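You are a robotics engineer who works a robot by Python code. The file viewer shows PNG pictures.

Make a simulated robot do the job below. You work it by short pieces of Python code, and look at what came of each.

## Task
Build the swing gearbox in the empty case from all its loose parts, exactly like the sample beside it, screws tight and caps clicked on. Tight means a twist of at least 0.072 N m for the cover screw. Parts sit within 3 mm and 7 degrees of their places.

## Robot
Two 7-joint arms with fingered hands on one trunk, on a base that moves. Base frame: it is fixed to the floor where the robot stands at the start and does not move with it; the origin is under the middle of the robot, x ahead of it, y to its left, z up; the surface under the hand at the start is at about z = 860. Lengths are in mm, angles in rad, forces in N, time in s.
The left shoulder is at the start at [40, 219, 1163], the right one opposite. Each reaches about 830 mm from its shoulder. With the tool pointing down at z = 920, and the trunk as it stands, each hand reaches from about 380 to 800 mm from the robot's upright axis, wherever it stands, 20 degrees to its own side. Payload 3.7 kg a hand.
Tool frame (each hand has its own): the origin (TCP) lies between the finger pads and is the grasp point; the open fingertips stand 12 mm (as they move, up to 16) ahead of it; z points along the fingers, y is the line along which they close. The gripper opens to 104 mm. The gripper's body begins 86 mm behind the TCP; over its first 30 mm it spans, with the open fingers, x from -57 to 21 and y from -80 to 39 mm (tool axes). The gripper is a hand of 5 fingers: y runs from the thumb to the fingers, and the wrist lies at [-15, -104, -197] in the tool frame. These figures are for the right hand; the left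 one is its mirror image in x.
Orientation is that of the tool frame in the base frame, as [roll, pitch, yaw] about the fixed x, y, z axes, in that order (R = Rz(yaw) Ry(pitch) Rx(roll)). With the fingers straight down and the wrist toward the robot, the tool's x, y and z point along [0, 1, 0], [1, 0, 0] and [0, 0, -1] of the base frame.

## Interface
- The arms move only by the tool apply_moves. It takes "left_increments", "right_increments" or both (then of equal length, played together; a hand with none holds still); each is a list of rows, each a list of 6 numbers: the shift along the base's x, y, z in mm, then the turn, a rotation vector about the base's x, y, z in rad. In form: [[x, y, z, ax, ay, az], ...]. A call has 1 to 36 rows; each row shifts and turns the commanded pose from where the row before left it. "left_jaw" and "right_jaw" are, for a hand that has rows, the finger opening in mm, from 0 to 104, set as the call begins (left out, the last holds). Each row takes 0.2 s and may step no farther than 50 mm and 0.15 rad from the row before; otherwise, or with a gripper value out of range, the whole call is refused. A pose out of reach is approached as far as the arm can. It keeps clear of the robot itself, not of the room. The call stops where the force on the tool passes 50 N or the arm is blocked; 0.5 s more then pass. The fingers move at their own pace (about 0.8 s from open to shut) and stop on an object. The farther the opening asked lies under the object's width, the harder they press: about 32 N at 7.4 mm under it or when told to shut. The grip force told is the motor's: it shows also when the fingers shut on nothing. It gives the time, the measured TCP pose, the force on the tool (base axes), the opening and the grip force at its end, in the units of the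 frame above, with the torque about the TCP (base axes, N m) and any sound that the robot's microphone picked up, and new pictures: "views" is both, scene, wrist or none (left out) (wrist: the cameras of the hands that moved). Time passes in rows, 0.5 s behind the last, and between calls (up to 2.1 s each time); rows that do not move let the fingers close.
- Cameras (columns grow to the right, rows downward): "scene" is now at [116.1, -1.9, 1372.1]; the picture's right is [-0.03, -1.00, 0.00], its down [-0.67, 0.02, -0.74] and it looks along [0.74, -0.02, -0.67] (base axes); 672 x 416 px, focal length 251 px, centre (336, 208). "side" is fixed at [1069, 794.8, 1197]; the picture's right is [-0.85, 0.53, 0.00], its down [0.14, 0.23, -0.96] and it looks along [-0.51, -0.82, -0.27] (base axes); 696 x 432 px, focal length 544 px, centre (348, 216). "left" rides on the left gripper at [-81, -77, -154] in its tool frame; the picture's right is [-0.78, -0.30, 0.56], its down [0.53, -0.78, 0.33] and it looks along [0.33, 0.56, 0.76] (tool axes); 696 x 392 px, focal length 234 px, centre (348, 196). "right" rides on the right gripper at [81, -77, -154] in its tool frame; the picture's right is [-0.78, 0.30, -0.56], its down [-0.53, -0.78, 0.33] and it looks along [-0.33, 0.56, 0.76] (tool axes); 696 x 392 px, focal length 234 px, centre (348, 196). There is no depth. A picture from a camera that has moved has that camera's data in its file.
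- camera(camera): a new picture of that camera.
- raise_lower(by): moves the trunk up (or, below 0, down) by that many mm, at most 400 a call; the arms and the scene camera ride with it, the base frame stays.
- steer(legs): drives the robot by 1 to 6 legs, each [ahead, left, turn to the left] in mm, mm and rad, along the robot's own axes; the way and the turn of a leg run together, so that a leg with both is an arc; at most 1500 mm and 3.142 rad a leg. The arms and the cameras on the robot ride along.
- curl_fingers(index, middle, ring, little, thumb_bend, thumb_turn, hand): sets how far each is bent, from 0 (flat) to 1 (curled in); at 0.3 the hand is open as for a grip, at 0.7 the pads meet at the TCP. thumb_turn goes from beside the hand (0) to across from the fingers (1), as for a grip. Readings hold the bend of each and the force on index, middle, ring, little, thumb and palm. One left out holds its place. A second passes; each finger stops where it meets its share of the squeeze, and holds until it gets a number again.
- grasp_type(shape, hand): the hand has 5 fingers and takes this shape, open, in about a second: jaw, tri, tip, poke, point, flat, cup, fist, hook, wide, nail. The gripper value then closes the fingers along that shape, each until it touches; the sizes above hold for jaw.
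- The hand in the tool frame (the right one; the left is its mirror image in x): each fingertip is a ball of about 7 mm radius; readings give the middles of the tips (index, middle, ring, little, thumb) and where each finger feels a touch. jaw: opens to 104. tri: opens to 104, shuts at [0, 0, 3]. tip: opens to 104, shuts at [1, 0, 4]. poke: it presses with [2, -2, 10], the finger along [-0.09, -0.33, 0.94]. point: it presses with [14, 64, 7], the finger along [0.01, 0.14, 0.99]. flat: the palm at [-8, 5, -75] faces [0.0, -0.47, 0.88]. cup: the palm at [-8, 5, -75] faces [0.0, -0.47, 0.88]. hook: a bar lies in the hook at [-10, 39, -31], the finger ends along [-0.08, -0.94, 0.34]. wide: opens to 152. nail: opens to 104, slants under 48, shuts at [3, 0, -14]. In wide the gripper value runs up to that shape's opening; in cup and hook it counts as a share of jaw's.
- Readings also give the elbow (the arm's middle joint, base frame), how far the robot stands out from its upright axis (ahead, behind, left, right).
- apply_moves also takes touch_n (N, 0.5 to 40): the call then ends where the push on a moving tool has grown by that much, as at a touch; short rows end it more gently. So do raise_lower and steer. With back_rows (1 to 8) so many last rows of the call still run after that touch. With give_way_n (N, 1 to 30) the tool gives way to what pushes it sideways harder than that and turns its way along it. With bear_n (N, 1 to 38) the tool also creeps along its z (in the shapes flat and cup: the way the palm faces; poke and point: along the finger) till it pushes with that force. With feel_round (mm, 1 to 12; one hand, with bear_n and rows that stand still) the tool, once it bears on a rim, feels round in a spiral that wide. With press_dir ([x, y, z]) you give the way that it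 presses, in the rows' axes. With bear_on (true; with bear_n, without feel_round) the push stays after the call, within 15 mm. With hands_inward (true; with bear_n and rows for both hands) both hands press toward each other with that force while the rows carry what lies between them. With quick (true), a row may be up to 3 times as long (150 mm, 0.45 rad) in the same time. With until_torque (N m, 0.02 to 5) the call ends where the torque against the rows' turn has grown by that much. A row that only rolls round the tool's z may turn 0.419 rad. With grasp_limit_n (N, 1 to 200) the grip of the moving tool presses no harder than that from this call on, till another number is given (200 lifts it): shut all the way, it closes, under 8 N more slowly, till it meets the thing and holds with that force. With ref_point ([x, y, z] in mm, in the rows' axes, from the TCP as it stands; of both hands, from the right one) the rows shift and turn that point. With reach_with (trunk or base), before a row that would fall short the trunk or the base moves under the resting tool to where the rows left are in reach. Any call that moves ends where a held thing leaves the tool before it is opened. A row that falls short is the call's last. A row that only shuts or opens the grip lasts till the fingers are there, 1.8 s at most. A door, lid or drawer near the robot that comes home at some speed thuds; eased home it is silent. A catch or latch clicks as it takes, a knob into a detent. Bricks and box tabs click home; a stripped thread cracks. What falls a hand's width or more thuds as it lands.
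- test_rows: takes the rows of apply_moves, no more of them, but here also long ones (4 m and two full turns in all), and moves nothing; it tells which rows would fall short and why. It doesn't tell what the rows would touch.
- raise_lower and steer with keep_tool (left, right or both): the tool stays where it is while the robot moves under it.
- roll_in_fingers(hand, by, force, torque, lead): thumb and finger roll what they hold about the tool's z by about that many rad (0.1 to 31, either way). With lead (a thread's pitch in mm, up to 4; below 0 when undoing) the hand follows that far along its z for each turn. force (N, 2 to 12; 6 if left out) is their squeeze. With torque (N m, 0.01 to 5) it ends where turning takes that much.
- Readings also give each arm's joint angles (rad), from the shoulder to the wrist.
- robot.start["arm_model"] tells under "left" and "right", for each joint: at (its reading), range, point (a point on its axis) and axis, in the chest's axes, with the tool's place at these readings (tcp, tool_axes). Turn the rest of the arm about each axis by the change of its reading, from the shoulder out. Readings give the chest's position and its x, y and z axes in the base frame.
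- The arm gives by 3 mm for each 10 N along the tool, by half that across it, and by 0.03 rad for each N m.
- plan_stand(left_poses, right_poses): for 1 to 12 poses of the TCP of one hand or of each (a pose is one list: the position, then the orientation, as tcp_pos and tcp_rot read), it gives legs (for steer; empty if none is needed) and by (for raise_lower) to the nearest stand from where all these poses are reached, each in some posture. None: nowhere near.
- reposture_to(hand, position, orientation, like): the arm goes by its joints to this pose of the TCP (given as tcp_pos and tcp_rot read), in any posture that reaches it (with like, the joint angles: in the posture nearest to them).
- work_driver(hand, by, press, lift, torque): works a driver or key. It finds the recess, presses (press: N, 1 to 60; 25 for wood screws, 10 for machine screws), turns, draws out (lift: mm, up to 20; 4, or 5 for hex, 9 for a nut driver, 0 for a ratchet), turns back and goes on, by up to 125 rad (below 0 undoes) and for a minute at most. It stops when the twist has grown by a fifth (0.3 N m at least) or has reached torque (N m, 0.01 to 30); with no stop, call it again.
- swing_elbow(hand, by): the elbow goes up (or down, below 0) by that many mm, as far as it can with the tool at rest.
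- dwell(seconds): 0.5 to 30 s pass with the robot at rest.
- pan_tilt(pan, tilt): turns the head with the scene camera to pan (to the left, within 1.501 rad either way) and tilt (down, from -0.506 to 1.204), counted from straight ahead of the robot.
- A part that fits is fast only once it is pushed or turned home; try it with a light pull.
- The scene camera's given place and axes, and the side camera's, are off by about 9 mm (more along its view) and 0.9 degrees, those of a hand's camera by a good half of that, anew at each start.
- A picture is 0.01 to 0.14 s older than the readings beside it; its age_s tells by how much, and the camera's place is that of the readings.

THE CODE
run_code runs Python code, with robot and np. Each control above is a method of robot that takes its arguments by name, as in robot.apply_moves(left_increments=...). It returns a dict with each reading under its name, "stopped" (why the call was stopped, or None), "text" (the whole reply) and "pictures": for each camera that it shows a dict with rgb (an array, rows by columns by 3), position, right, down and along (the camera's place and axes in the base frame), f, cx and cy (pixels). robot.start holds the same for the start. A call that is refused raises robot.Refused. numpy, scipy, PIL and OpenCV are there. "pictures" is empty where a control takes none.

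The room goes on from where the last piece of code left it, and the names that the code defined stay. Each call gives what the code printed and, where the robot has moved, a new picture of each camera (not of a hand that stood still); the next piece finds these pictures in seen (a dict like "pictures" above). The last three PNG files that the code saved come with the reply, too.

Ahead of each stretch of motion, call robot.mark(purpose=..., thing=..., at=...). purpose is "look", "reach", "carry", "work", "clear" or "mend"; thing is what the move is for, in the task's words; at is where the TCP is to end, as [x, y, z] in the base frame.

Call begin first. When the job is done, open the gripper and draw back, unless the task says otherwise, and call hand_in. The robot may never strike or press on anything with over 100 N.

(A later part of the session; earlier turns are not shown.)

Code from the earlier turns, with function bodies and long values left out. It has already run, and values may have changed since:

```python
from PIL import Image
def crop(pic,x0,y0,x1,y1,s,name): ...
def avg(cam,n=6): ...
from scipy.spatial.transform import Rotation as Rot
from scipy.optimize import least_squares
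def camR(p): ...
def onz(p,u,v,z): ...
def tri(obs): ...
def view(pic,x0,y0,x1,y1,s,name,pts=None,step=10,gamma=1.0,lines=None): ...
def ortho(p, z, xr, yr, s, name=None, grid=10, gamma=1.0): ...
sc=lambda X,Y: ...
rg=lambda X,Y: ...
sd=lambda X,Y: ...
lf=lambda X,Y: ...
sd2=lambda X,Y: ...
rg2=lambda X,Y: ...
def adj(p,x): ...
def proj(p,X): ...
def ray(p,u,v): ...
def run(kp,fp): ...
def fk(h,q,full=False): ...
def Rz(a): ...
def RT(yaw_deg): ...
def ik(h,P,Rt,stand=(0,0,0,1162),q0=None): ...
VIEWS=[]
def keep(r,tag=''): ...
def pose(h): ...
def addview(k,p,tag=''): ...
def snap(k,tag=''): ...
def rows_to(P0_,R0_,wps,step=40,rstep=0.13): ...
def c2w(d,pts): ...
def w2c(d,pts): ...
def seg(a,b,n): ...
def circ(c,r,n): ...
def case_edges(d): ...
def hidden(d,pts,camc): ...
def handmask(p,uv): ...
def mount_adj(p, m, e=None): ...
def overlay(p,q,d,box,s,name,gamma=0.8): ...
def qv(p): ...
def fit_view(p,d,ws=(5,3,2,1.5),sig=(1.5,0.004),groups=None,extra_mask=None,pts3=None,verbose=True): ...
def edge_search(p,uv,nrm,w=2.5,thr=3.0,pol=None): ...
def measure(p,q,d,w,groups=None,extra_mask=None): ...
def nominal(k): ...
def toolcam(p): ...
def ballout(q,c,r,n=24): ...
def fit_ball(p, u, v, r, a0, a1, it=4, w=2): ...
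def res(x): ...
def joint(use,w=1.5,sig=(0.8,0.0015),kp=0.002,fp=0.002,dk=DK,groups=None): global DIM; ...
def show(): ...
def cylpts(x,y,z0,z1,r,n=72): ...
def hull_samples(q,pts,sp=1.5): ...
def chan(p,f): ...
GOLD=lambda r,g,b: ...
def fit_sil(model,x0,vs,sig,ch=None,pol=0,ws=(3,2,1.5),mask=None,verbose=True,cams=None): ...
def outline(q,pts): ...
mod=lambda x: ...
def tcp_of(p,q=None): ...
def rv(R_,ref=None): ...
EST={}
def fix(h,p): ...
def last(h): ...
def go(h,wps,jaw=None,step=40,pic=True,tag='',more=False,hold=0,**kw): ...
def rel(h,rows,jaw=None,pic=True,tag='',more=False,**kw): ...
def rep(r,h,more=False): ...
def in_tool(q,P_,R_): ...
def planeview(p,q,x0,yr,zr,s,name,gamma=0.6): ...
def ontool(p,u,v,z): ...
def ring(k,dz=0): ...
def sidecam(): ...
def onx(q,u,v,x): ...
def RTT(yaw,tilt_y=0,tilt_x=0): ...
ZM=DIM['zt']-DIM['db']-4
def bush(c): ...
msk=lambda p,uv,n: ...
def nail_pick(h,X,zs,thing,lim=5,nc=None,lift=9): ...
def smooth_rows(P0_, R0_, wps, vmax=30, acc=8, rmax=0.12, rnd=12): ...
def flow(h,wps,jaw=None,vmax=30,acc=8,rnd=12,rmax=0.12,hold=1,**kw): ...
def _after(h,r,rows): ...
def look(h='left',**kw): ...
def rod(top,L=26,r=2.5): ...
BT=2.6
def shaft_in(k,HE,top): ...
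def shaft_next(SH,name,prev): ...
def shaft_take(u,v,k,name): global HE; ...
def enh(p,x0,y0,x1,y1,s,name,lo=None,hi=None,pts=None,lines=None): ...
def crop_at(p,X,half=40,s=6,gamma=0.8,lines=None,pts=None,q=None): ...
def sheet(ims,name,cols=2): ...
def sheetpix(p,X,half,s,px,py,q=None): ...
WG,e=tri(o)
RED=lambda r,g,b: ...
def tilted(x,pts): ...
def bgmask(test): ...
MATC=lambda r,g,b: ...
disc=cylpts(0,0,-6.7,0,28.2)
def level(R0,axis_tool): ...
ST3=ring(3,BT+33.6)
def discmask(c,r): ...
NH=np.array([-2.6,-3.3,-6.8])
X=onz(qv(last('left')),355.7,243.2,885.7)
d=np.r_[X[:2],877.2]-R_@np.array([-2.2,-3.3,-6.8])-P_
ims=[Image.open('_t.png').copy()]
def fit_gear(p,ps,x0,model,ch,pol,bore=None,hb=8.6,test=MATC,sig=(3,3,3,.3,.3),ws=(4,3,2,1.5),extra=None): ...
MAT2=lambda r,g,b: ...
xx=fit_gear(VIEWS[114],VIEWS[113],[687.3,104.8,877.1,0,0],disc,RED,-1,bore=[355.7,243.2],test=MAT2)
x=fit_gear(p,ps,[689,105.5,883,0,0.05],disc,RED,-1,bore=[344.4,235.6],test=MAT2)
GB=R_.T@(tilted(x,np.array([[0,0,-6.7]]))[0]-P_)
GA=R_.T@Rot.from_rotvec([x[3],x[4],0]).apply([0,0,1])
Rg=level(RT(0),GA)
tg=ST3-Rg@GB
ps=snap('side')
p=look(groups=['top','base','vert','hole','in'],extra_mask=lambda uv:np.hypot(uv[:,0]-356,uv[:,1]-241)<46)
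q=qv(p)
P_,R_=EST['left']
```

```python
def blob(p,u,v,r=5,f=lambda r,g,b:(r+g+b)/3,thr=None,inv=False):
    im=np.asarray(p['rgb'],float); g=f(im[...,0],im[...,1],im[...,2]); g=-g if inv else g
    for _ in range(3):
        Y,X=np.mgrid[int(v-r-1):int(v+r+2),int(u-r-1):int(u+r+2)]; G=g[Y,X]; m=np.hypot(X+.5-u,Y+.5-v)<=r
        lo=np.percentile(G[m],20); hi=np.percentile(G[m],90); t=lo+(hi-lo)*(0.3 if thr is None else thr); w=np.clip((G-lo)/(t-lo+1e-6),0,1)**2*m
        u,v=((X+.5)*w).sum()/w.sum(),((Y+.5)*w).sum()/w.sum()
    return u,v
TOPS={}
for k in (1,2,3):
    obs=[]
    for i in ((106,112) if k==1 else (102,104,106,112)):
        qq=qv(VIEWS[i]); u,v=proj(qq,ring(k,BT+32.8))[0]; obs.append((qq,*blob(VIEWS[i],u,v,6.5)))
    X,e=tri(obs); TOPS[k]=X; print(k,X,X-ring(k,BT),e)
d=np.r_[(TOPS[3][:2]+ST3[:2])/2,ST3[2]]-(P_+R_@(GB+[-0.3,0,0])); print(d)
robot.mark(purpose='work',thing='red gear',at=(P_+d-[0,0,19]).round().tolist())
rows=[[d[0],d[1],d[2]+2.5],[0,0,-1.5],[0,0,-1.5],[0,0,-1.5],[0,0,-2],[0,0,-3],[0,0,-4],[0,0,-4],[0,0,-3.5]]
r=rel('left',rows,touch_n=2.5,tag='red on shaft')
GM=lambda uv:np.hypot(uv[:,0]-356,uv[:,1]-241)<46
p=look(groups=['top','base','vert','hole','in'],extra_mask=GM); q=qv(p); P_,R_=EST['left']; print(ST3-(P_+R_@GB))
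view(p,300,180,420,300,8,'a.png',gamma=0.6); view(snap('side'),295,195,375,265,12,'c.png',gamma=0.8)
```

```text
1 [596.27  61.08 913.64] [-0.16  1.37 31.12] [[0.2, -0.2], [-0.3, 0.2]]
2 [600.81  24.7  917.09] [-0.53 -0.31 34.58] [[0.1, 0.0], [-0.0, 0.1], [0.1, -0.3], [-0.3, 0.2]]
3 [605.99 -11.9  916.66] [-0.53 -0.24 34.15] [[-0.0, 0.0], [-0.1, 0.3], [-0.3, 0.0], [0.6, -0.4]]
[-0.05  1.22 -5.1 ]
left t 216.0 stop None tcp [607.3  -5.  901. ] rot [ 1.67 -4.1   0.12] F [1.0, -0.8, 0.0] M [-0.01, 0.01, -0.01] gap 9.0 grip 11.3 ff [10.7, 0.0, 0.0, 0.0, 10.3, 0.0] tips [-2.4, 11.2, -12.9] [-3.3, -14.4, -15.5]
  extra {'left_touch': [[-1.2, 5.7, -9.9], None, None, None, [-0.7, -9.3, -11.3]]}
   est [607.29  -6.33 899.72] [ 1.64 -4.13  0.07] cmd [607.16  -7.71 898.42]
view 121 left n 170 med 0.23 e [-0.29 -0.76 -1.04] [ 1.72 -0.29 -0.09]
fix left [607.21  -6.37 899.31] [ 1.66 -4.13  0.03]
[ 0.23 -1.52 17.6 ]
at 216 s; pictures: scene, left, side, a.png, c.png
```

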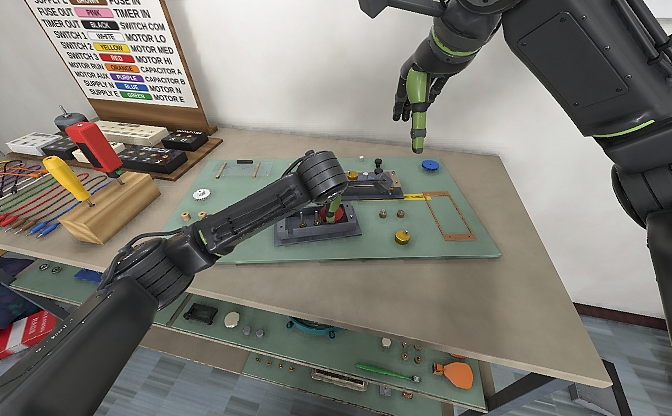

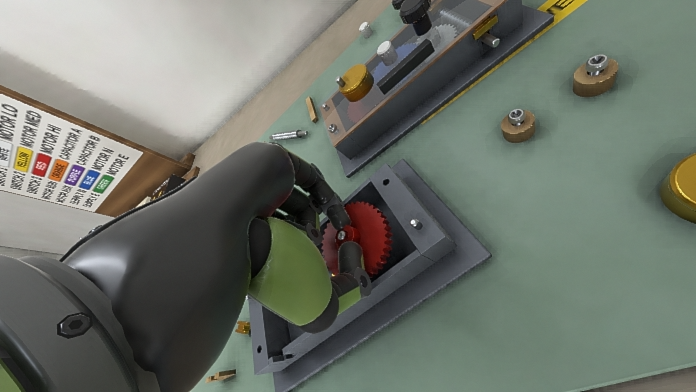

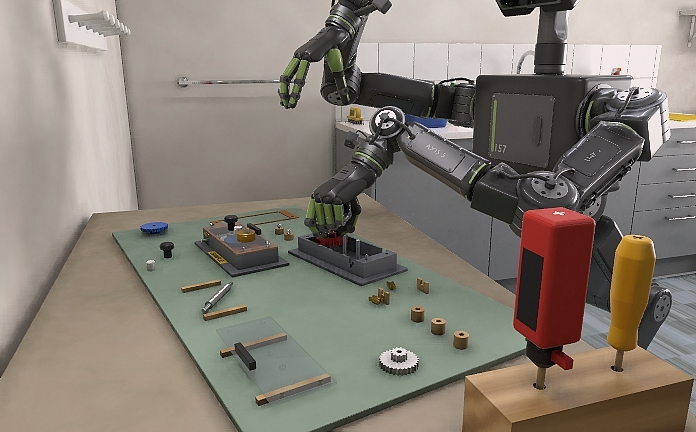

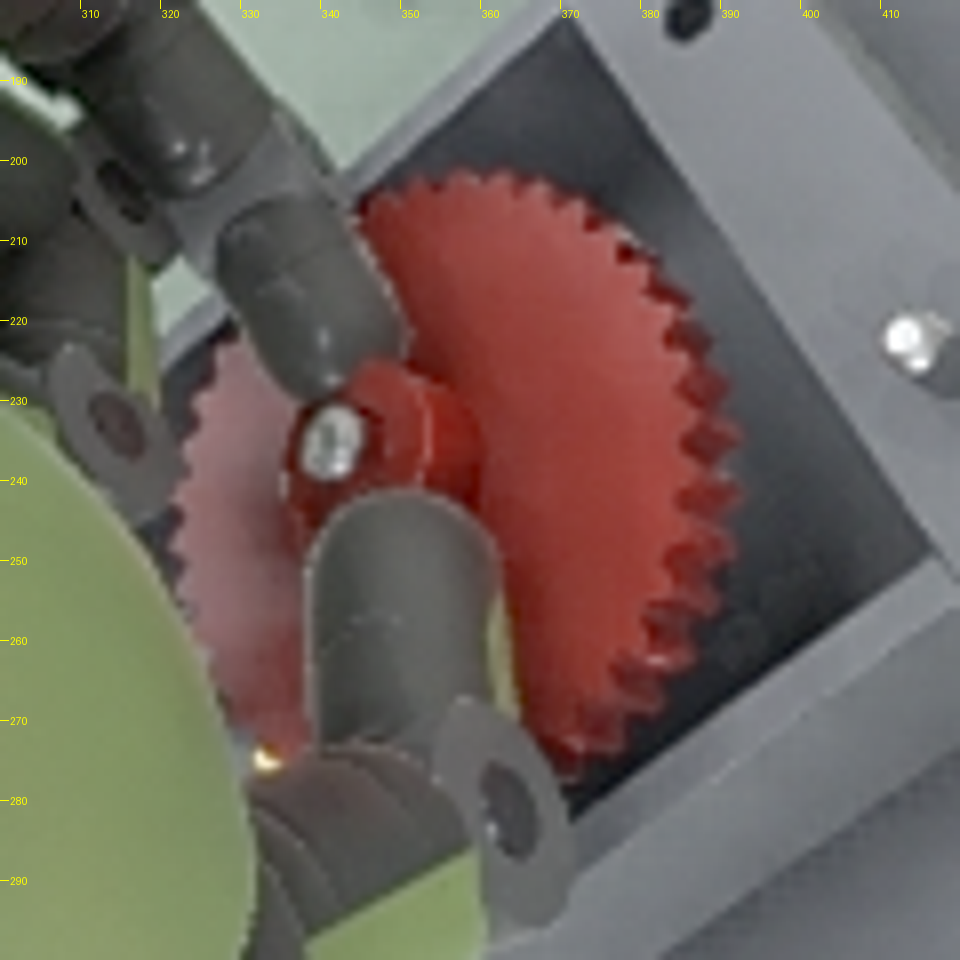

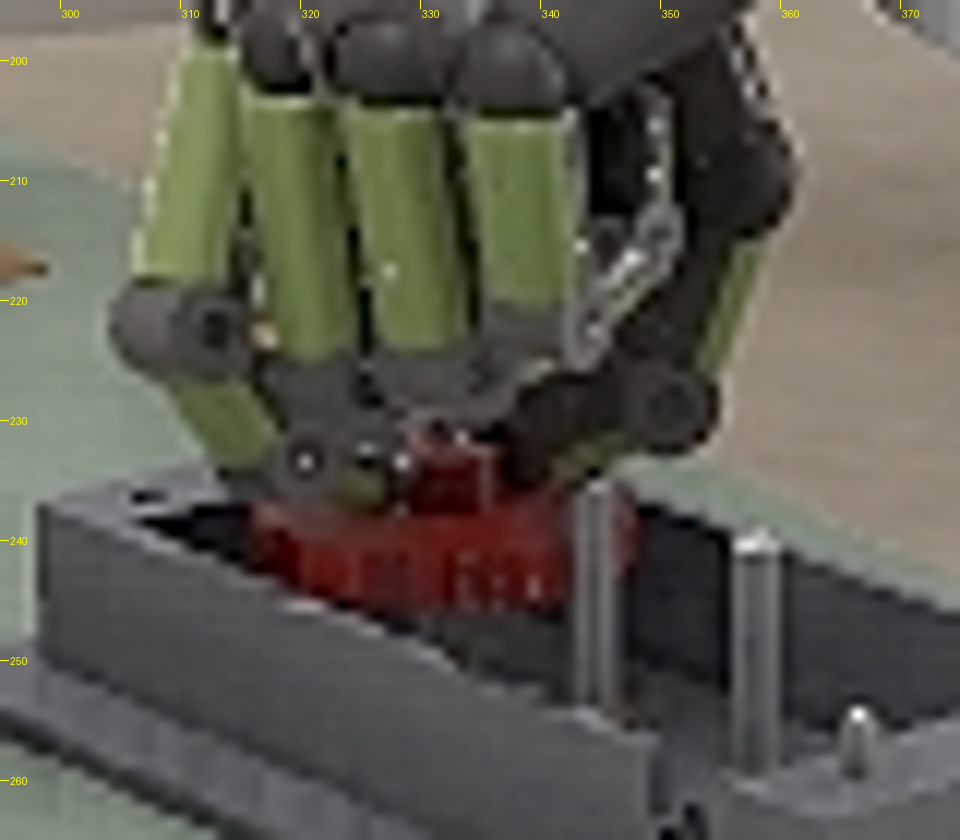

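```python
P_,R_=EST['left']
robot.mark(purpose='clear',thing='red gear',at=(P_+[0,0,28]).round().tolist())
r=rel('left',[[0,-1,-1.5],[0,0,0],[0,0,0],[0,0,3],[0,0,10],[0,0,16]],jaw=30,grasp_limit_n=20,tag='red released')
CG=['top','base','vert','hole','in']
p=look(groups=CG,extra_mask=GM); q=qv(p); PS=p
view(p,320,190,440,310,8,'a.png',gamma=0.7,lines=[outline(q,disc+ring(3,BT+6.7)),proj(q,circ(ring(3,BT+15.3),7.4,40)[0])])
Rg=RT(15); tg=np.r_[WG[:2],877.2]-Rg@NH
rows=smooth_rows(*EST['left'],[(EST['left'][0]+[5,25,12],None),(tg+[-20,-45,50],Rg),(tg+[0,0,16],None)],40,0.0+12)+[[0.]*6]
print(robot.test_rows(left_increments=[list(map(float,x)) for x in rows+[[0,0,-18,0,0,0]]])['text'][:400])
```

```text
left t 217.8 stop None tcp [607.   -6.1 926.9] rot [ 1.67 -3.98  0.13] F [0.3, -0.9, 0.2] M [0.02, -0.01, -0.02] gap 30.5 grip 0.0 ff [0.0, 0.0, 0.1, 0.0, 0.1, 0.1] tips [-1.9, 21.9, -13.5] [-2.8, -22.6, -15.7]
   est [606.83  -6.89 927.22] [ 1.66 -4.06  0.06] cmd [607.21  -7.37 926.81]
view 123 left n 185 med 0.27 e [ 0.18 -1.13 -0.73] [-0.26 -0.82 -1.6 ]
fix left [606.58  -8.35 927.41] [ 1.62 -4.09 -0.06]
every row is in reach
left fingertips at the last pose, as now bent (base frame): [[751.0, 359.0, 881.0], [723.0, 362.0, 914.0], [716.0, 377.0, 922.0], [712.0, 387.0, 929.0], [708.0, 347.0, 882.0]]
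at 218 s; pictures: scene, left, side, a.png
```

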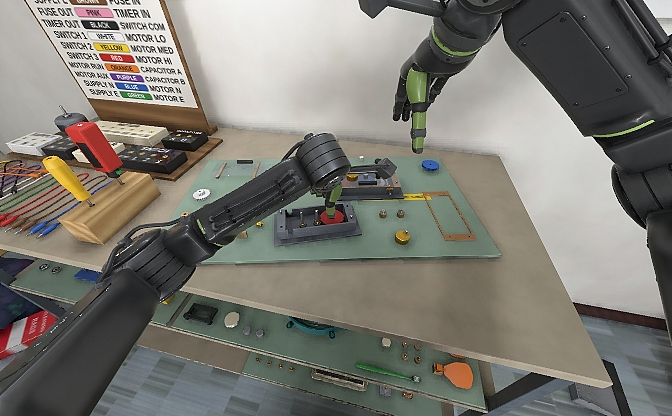

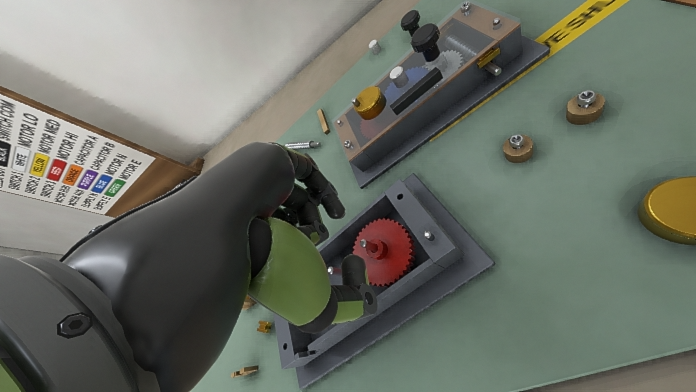

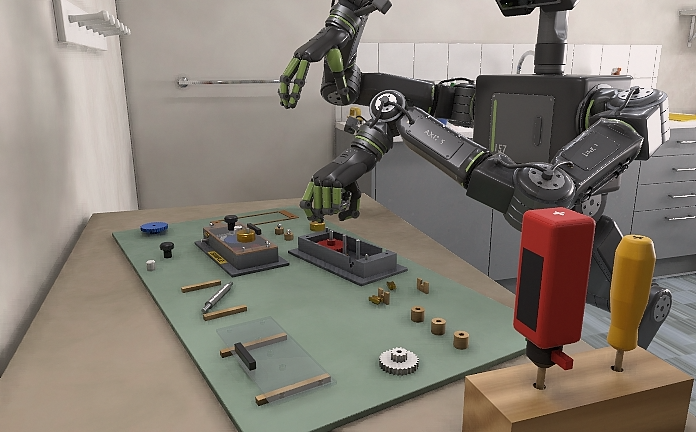

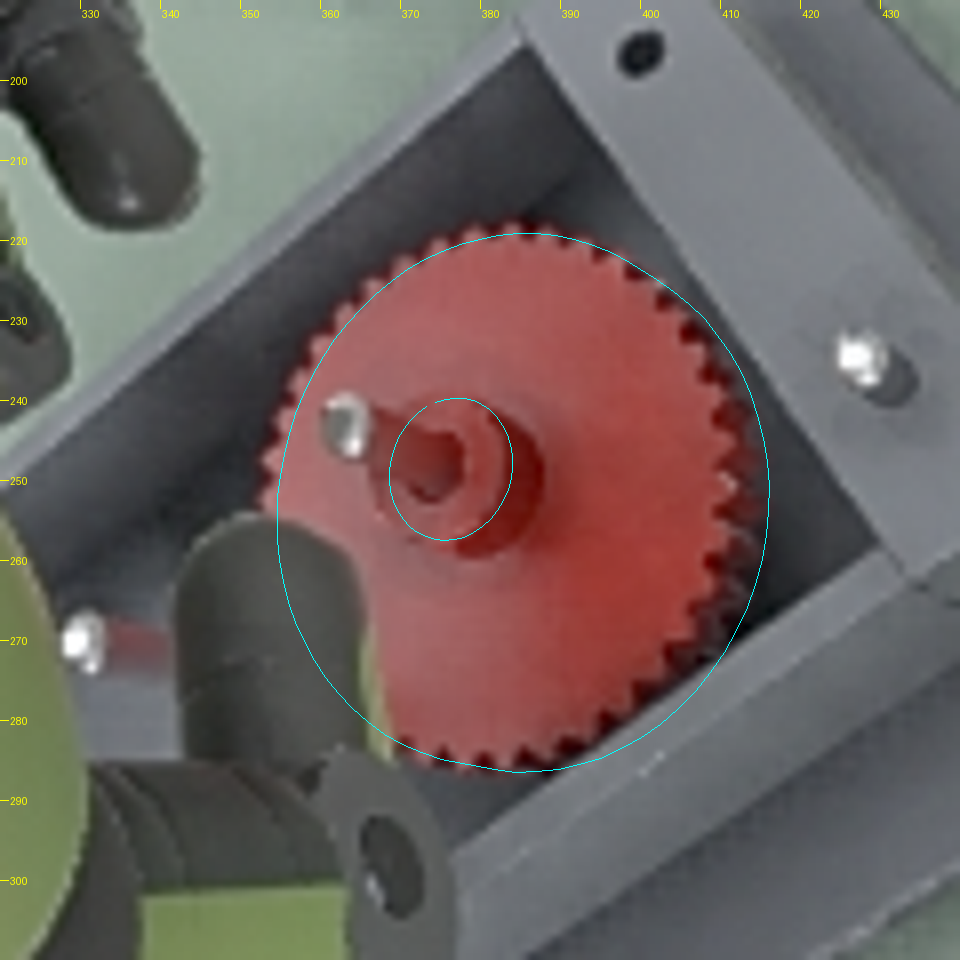

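```python
robot.mark(purpose='reach',thing='white gear',at=tg.round().tolist())
r=rel('left',rows,tag='nail over white')
p=look(groups=CG); q=qv(p)
view(p,310,190,420,300,9,'b.png',gamma=1.0,lines=[proj(q,circ(WG,9.2,40)[0]),proj(q,circ(WG,2.8,40)[0])])
```

```text
left t 221.4 stop None tcp [728.5 357.1 884.9] rot [ 0.03  0.21 15.14] F [0.2, -0.2, -0.2] M [0.0, 0.0, -0.02] gap 30.5 grip 0.1 ff [0.1, 0.0, 0.1, 0.0, 0.0, 0.0] tips [-1.9, 21.9, -13.5] [-2.8, -22.6, -15.7]
   est [728.1  354.34 885.76] [-0.01  0.12 15.11] cmd [727.91 352.5  886.4 ]
view 124 left n 0 med nan e [0. 0. 0.] [0. 0. 0.]
fix left [727.94 354.04 885.78] [-0.06  0.2  15.22]
at 221 s; pictures: scene, left, side, b.png
```

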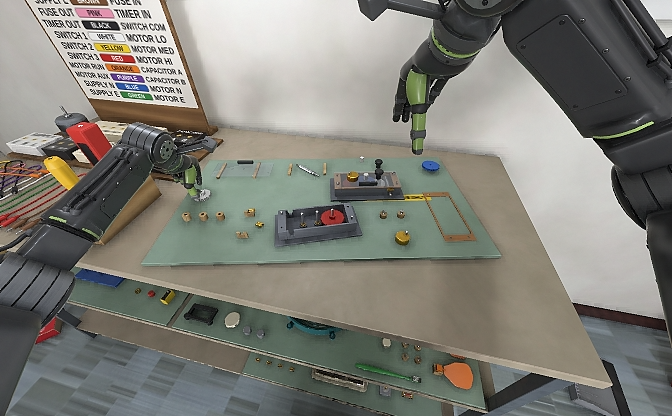

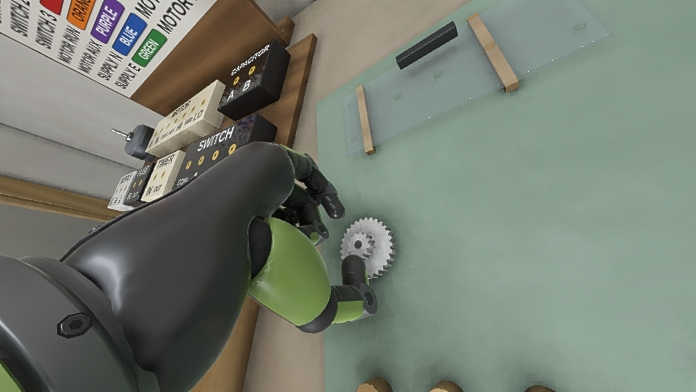

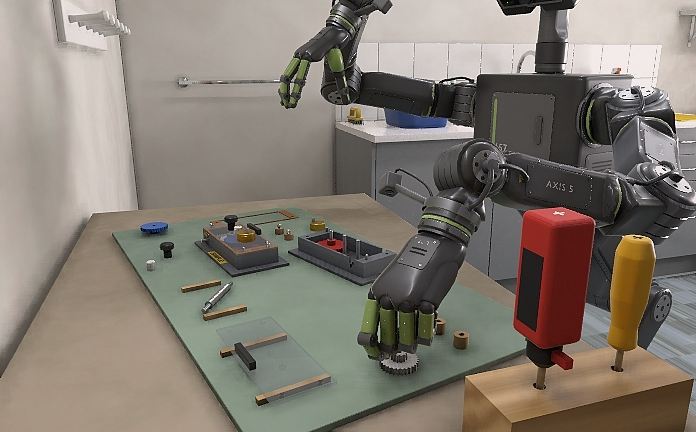

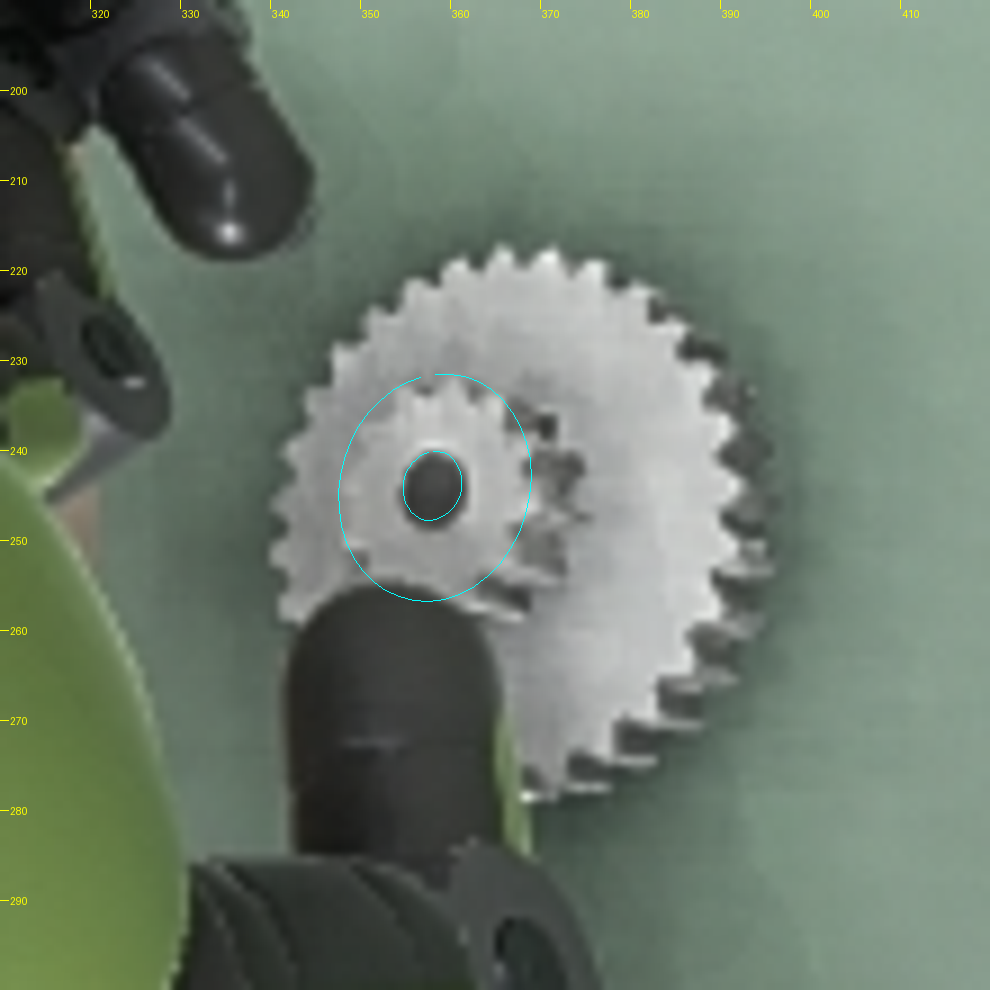

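```python
p=last('left'); P_,R_=EST['left']; X=onz(qv(p),358.3,244.3,885.7); PW0=p
WH=lambda r,g,b:r-g*0.8
xw=fit_sil(lambda x:cylpts(x[0],x[1],ZM,ZM+6.7,x[2]),[X[0],X[1],22],[p,VIEWS[99],VIEWS[100],VIEWS[105]],[3,3,3],ch=lambda r,g,b:3*(r-g),pol=-1,cams=[qv(p),qv(VIEWS[99]),qv(VIEWS[100]),sidecam()],mask=bgmask(MAT2))
def hub_pick(h,X,thing,zs=877.2,nc=(-1.8,-2.5,-6.8),lim=11,box=(320,205,380,275)):
    P_,R_=EST[h]; d=np.r_[X[:2],zs]-R_@np.array(nc)-P_; print(X,d); ims=[]
    def add(): view(last(h),*box,10,'_t.png',gamma=0.7,step=5); ims.append(Image.open('_t.png').copy())
    r=rel(h,[[d[0],d[1],-7],[0,0,d[2]+7+3],[0,0,-2.5],[0,0,0]],tag='nail down'); add()
    r=rel(h,[[0,0,0]]*7,jaw=0,grasp_limit_n=lim,bear_n=2,tag='nail shut'); add()
    robot.mark(purpose='carry',thing=thing,at=(P_+d+[0,0,7]).round().tolist())
    r=rel(h,[[0,0,2],[0,0,3],[0,0,3]],tag='nail lift'); add()
    sheet(ims,'a.png',3)
hub_pick('left',X,'white gear')
view(snap('side'),365,330,435,390,12,'c.png',gamma=0.8)
```

```text
[724.56 348.74  22.59] n 338 med px 0.41
[725.17 349.1  885.7 ] [ -0.85  -2.56 -15.39]
left t 222.5 stop None tcp [727.5 353.4 871.4] rot [ 0.03  0.21 15.14] F [-0.5, 0.0, 0.5] M [0.02, -0.01, 0.03] gap 30.5 grip 0.0 ff [0.0, 0.0, 0.0, 0.0, 0.1, 0.0] tips [-1.9, 21.9, -13.5] [-2.8, -22.6, -15.7]
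   est [727.53 352.48 871.2 ] [-0.    0.18 15.21] cmd [727.09 351.48 870.89]
left t 223.8 stop stopped in row 1 (left hand): the held thing left the tool; the commanded pose is now the measured one tcp [727.6 352.9 871.8] rot [ 0.03  0.21 15.14] F [0.6, 0.6, 0.8] M [-0.02, -0.03, 0.01] gap 13.1 grip 7.9 ff [1.9, 0.1, 0.0, 0.0, 1.2, 0.1] tips [-3.6, 12.9, -13.4] [-2.3, -16.6, -14.7]
  extra {'left_touch': [[-3.5, 7.2, -11.7], None, None, None, [-2.0, -9.2, -14.2]], 'stopped in row 1 (left hand)': 'the held thing left the tool; the commanded pose is now the measured one'}
   est [727.93 352.69 871.77] [ 0.03  0.16 15.2 ] cmd [727.53 352.48 871.2 ]
left t 224.9 stop None tcp [729.3 352.9 878. ] rot [ 0.03  0.21 15.14] F [0.0, -0.8, -0.7] M [-0.01, 0.0, 0.01] gap 11.8 grip 11.1 ff [9.4, 0.0, 0.0, 0.0, 9.6, 0.1] tips [-3.6, 12.9, -13.4] [-2.7, -14.5, -14.9]
  extra {'left_touch': [[0.0, 6.3, -10.7], None, None, None, [-0.5, -9.0, -10.6]]}
   est [728.15 352.54 878.85] [ 0.05  0.23 15.2 ] cmd [727.93 352.69 879.77]
at 225 s; pictures: scene, left, side, _t.png, a.png, c.png
```

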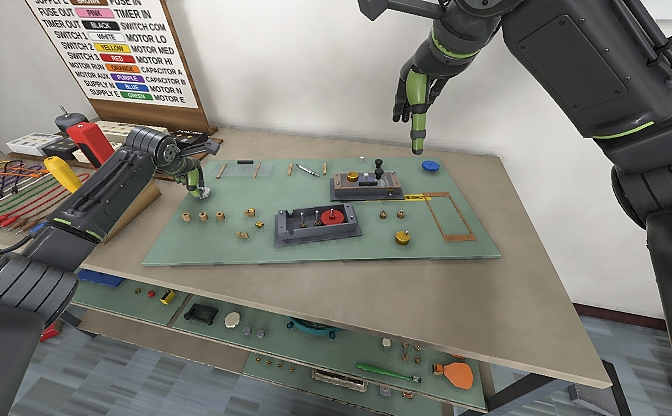

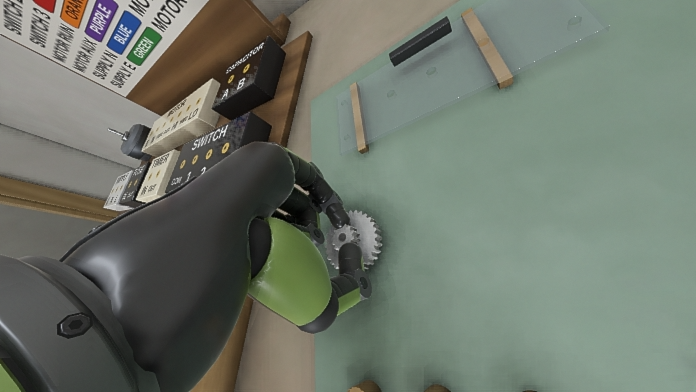

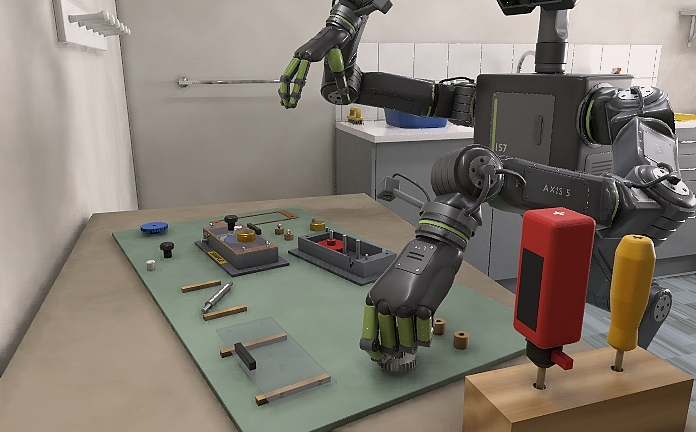

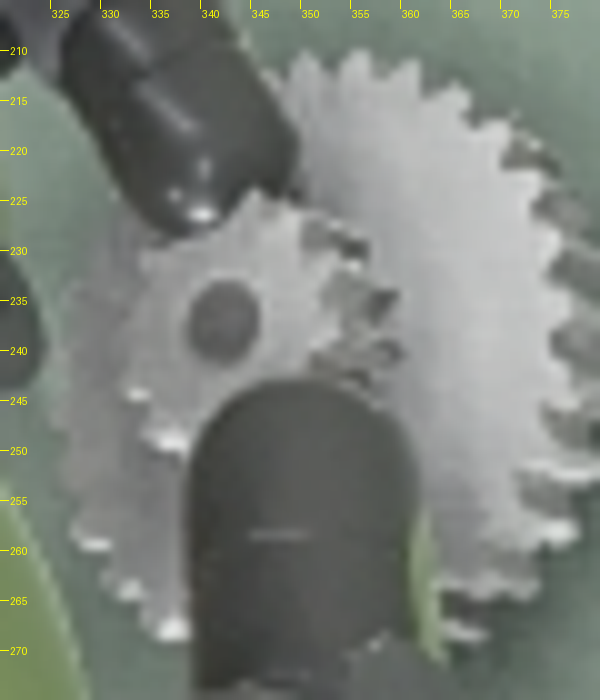

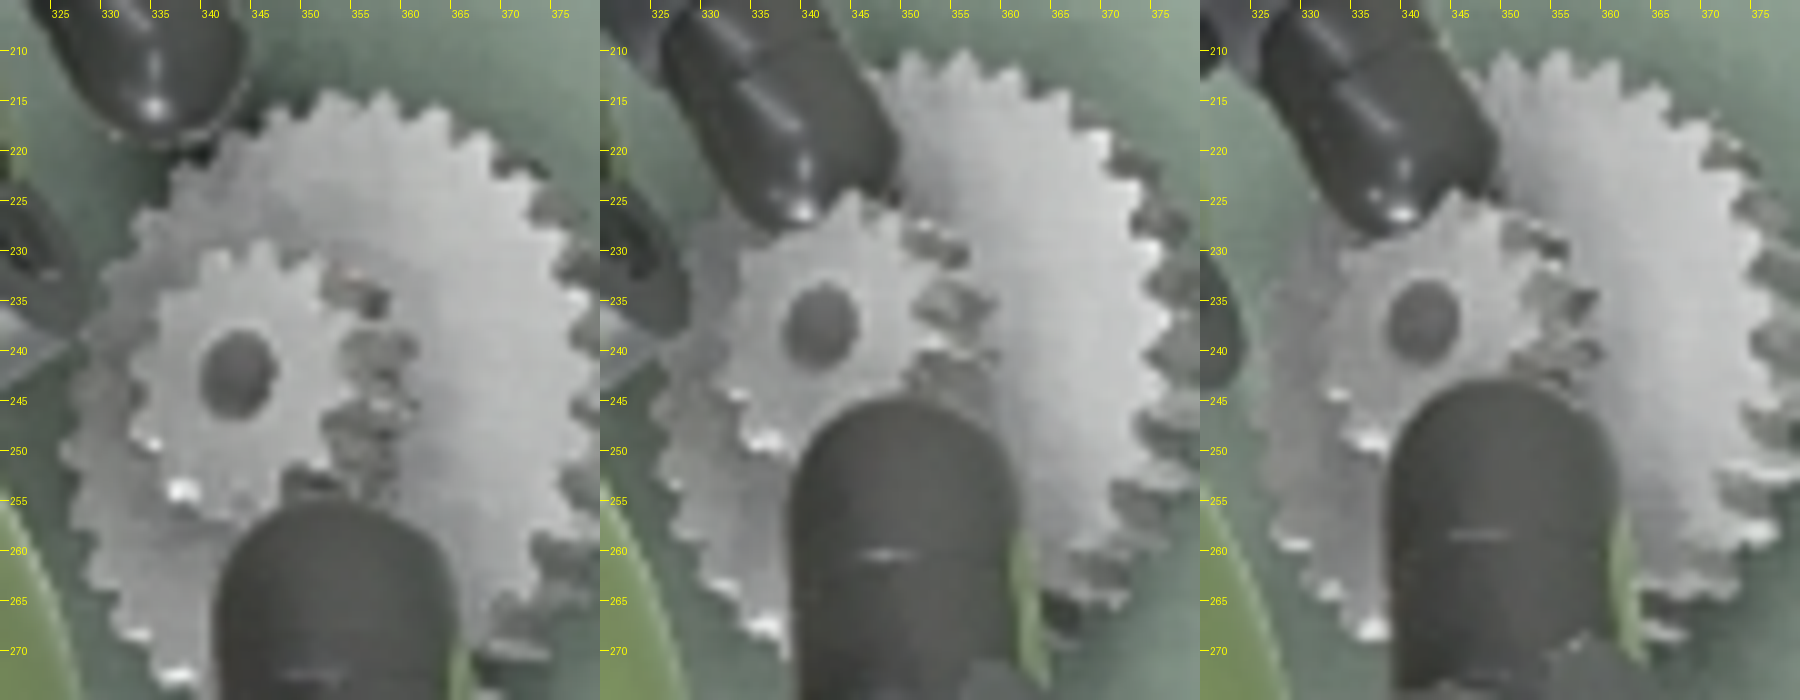

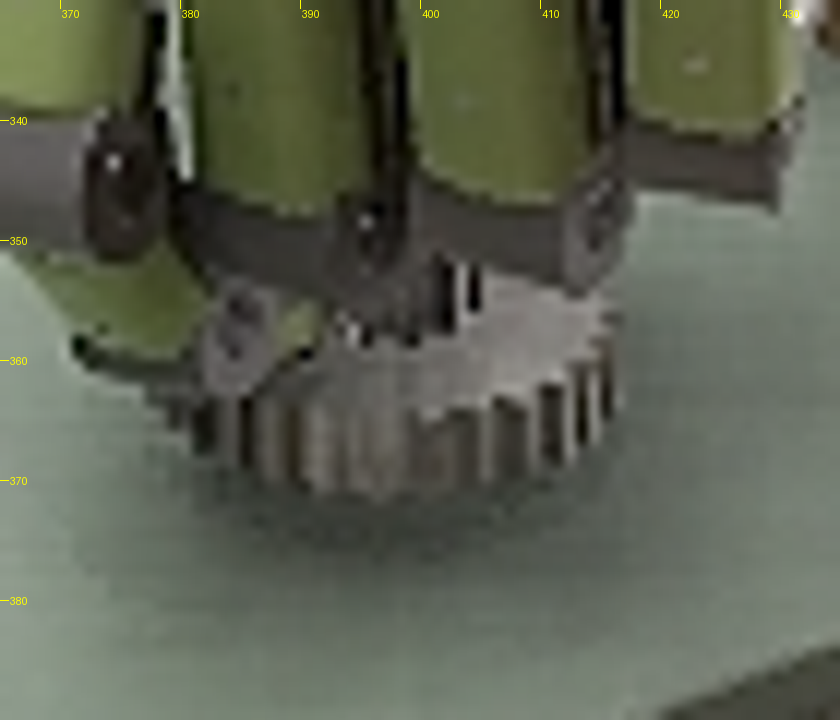

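```python
ps=VIEWS[-1]; p=look(groups=CG); q=qv(p)
wdisc=cylpts(0,0,-6.7,0,22.7); WCH=lambda r,g,b:3*(r-g)
MAT3=lambda r,g,b:(g>r+5)&(b>0.75*g)&(g>45)
xx=fit_gear(PW0,VIEWS[122],[725,349,877.1,0,0],wdisc,WCH,-1,bore=[358.3,244.3],test=MAT3)
x=fit_gear(p,ps,[728,350,884,0,0.03],wdisc,WCH,-1,bore=[342.3,237.1],test=MAT3)
view(p,305,195,395,285,10,'a.png',gamma=0.8,lines=[outline(q,tilted(x,wdisc)),proj(q,tilted(x,circ([0,0,8.6],9,40)[0])),proj(q,tilted(x,circ([0,0,8.6],3,40)[0])),proj(q,tilted(x,circ([0,0,0],9,40)[0]))])
view(ps,365,330,435,390,12,'c.png',gamma=0.8,lines=[outline(sidecam(),tilted(x,wdisc))])
print(EST['left'][0])
```

```text
view 127 left n 0 med nan e [0. 0. 0.] [0. 0. 0.]
fix left [727.3  351.98 878.48] [ 0.1   0.34 15.27]
[725.   348.76 876.95] [-0.92  1.24] [102, 73] 0.37
[727.55 350.78 883.93] [-1.42  2.92] [83, 8] 0.32
[727.3  351.98 878.48]
at 225 s; pictures: a.png, c.png
```

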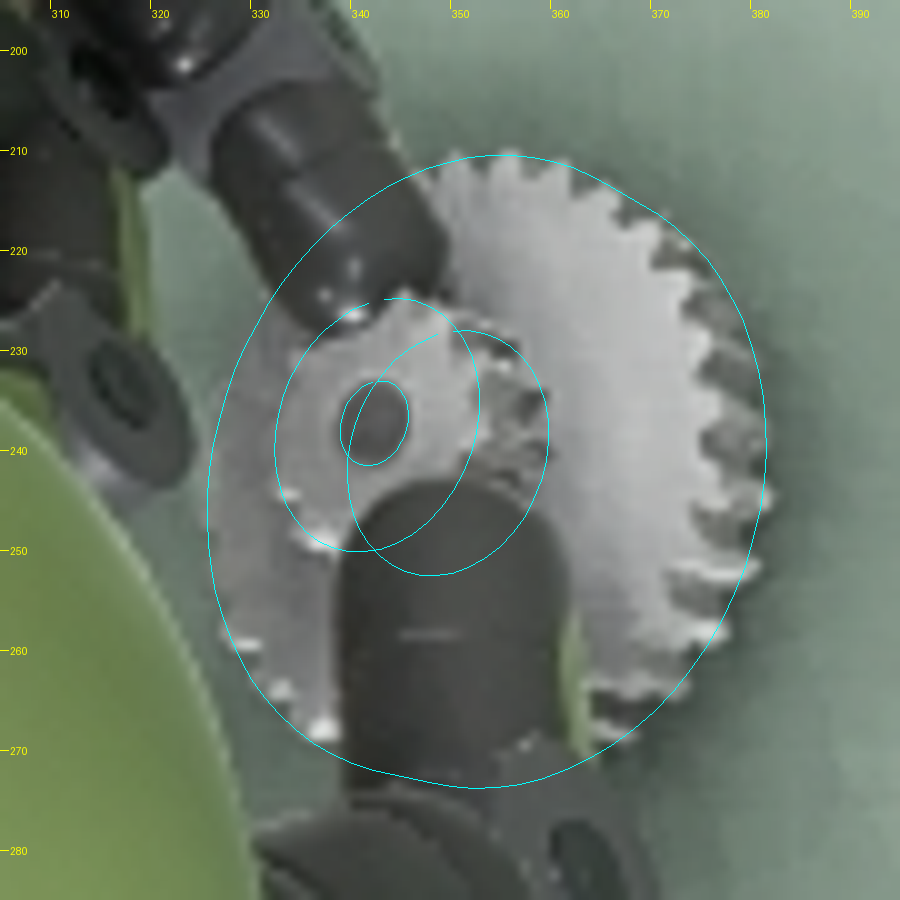

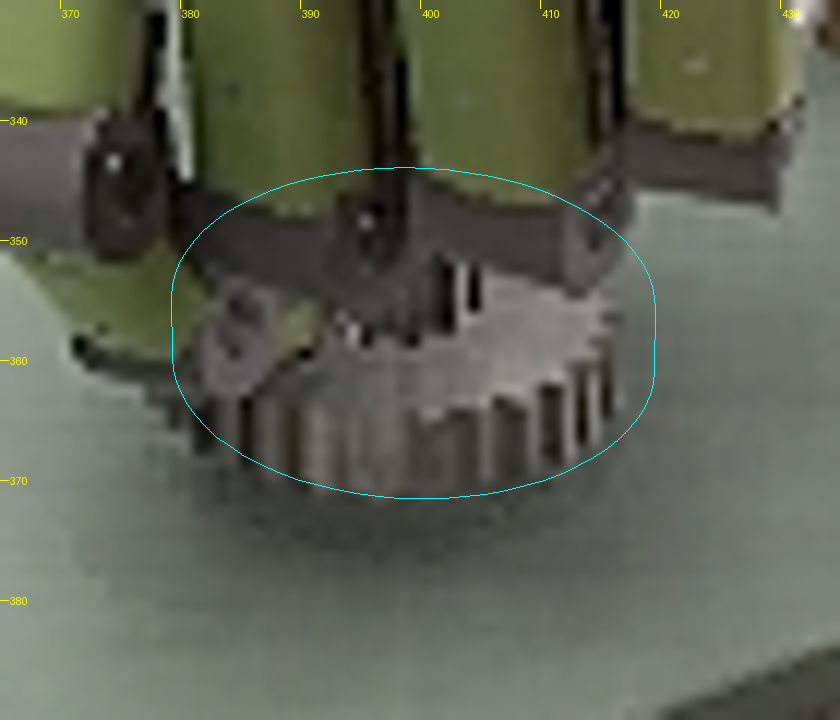

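```python
x[3:]-=xx[3:]*0.7
P_,R_=EST['left']
GB=R_.T@(tilted(x,np.array([[0,0,-6.7]]))[0]-P_); GA=R_.T@Rot.from_rotvec([x[3],x[4],0]).apply([0,0,1]); print(GB,GA)
Rg=level(RT(5),GA); ST1=ring(1,BT+34); tg=ST1-Rg@GB
robot.mark(purpose='carry',thing='white gear',at=(tg-[0,0,19]).round().tolist())
r=flow('left',[(P_+[-15,-35,50],None),(tg+[0,0,17],Rg),(tg+[0,0,6],None)],vmax=28,acc=6,tag='white over shaft')
ps=snap('side')
p=look(groups=CG,extra_mask=GM); q=qv(p); P_,R_=EST['left']
view(p,300,180,420,300,8,'a.png',gamma=0.7,pts=proj(q,[ST1,P_+R_@GB])); view(ps,315,195,395,265,12,'c.png',gamma=0.8,pts=proj(sidecam(),[ST1,P_+R_@GB]),lines=[outline(sidecam(),wdisc+P_+R_@GB+[0,0,6.7])])
print(ST1-(P_+R_@GB))
```

```text
[-1.25 -0.33  1.25] [ 0.01  0.03 -1.  ]
rows 18
left t 229.3 stop None tcp [599.   62.8 925. ] rot [ 0.36 -1.8   4.88] F [0.0, -0.1, 0.2] M [0.02, 0.03, 0.0] gap 11.1 grip 11.0 ff [9.1, 0.0, 0.0, 0.0, 10.0, 0.0] tips [-2.5, 11.5, -13.4] [-2.7, -14.5, -14.9]
  extra {'left_touch': [[0.2, 7.2, -8.4], None, None, None, [0.2, -9.4, -8.9]]}
   est [597.94  62.02 924.66] [ 0.42 -1.8   4.94] cmd [596.61  60.98 923.78]
view 129 left n 182 med 0.17 e [-0.67 -0.82  0.02] [ 0.26 -0.2  -0.44]
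fix left [598.04  61.82 925.55] [ 0.47 -1.76  4.9 ]
[-1.42 -0.84 -7.77]
at 229 s; pictures: scene, left, side, a.png, c.png
```

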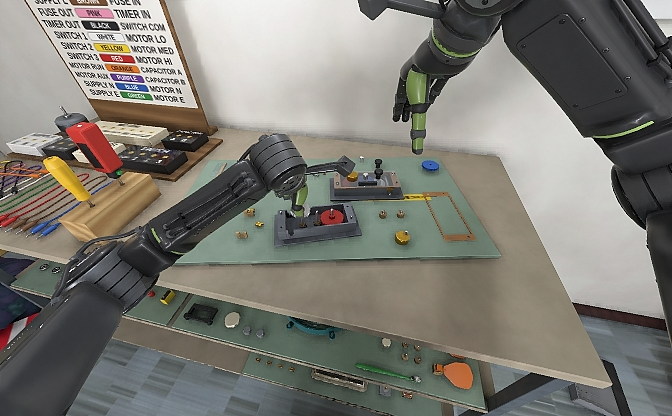

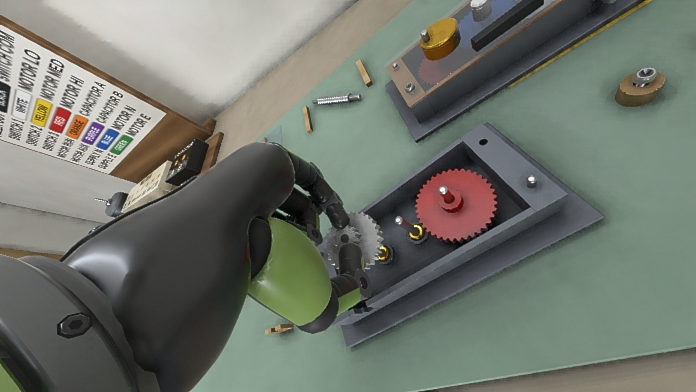

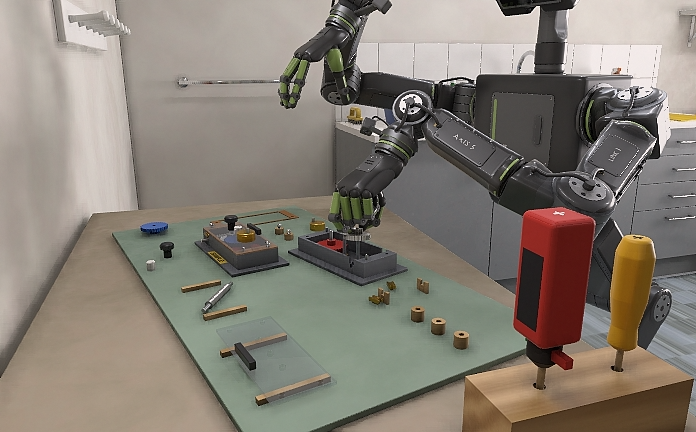

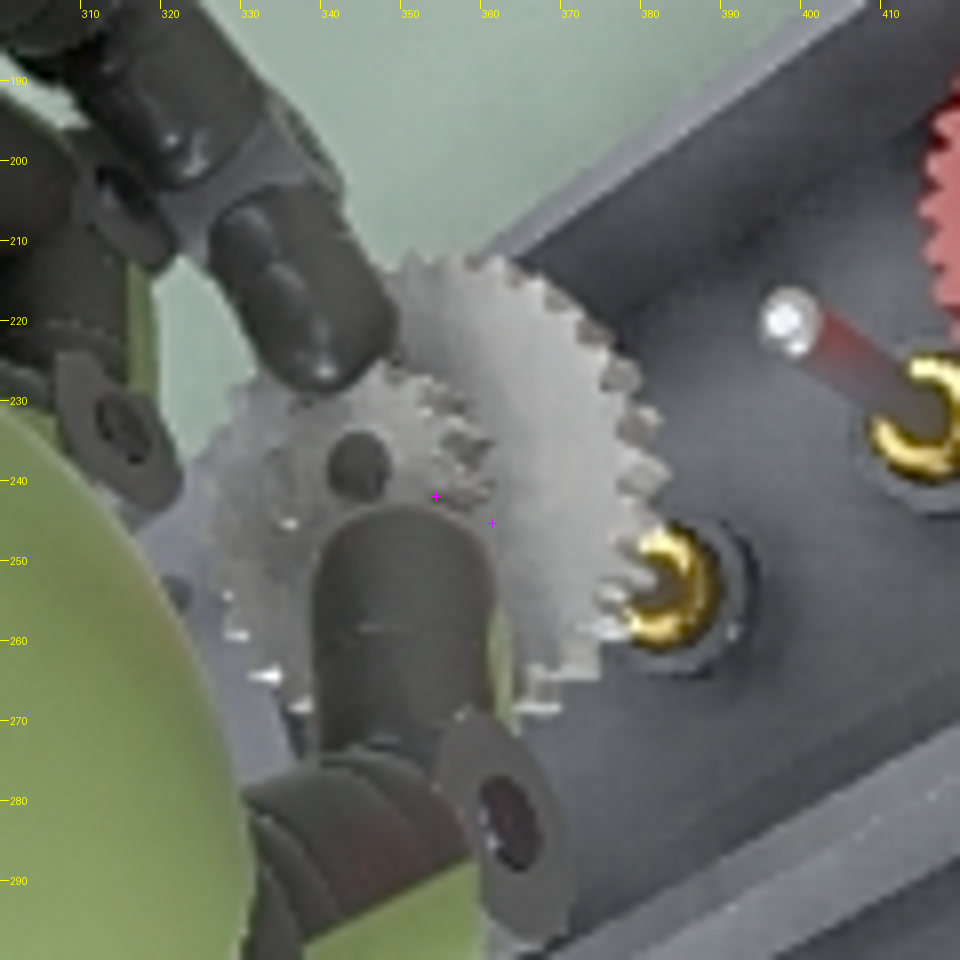

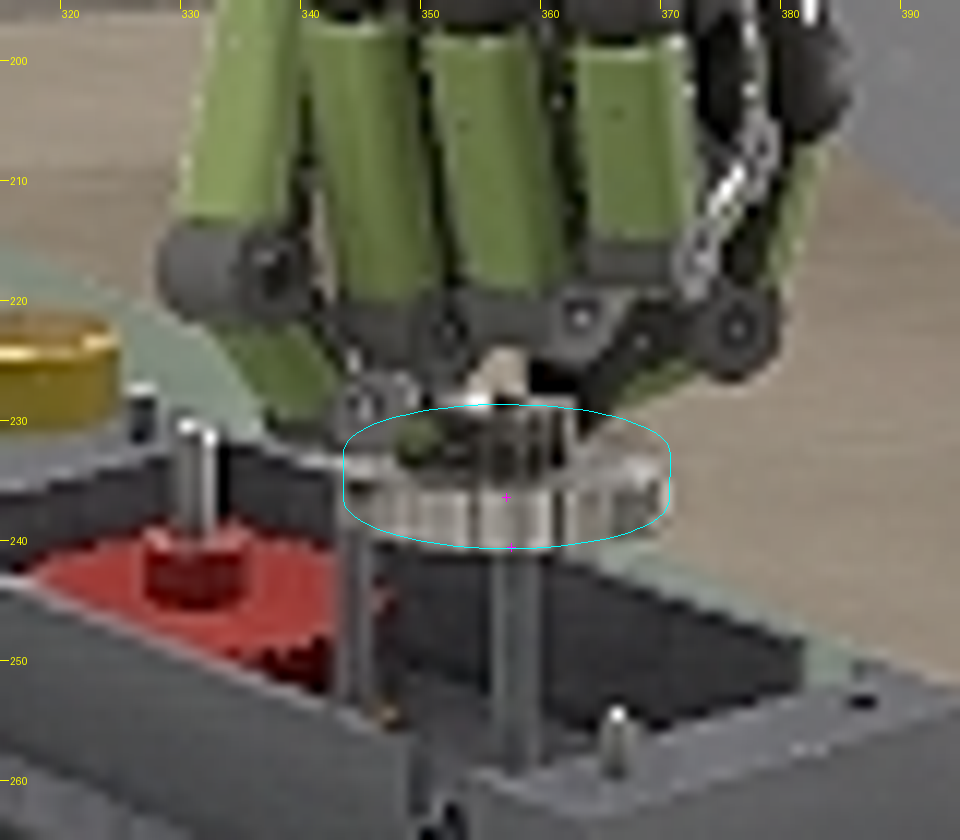

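```python
enh(p,315,200,395,280,12,'a.png',lo=40,hi=190)
enh(ps,335,220,380,250,20,'b.png',lo=20,hi=220)
enh(VIEWS[127],315,200,395,280,12,'c.png',lo=40,hi=190)
```

```text
at 229 s; pictures: a.png, b.png, c.png
```

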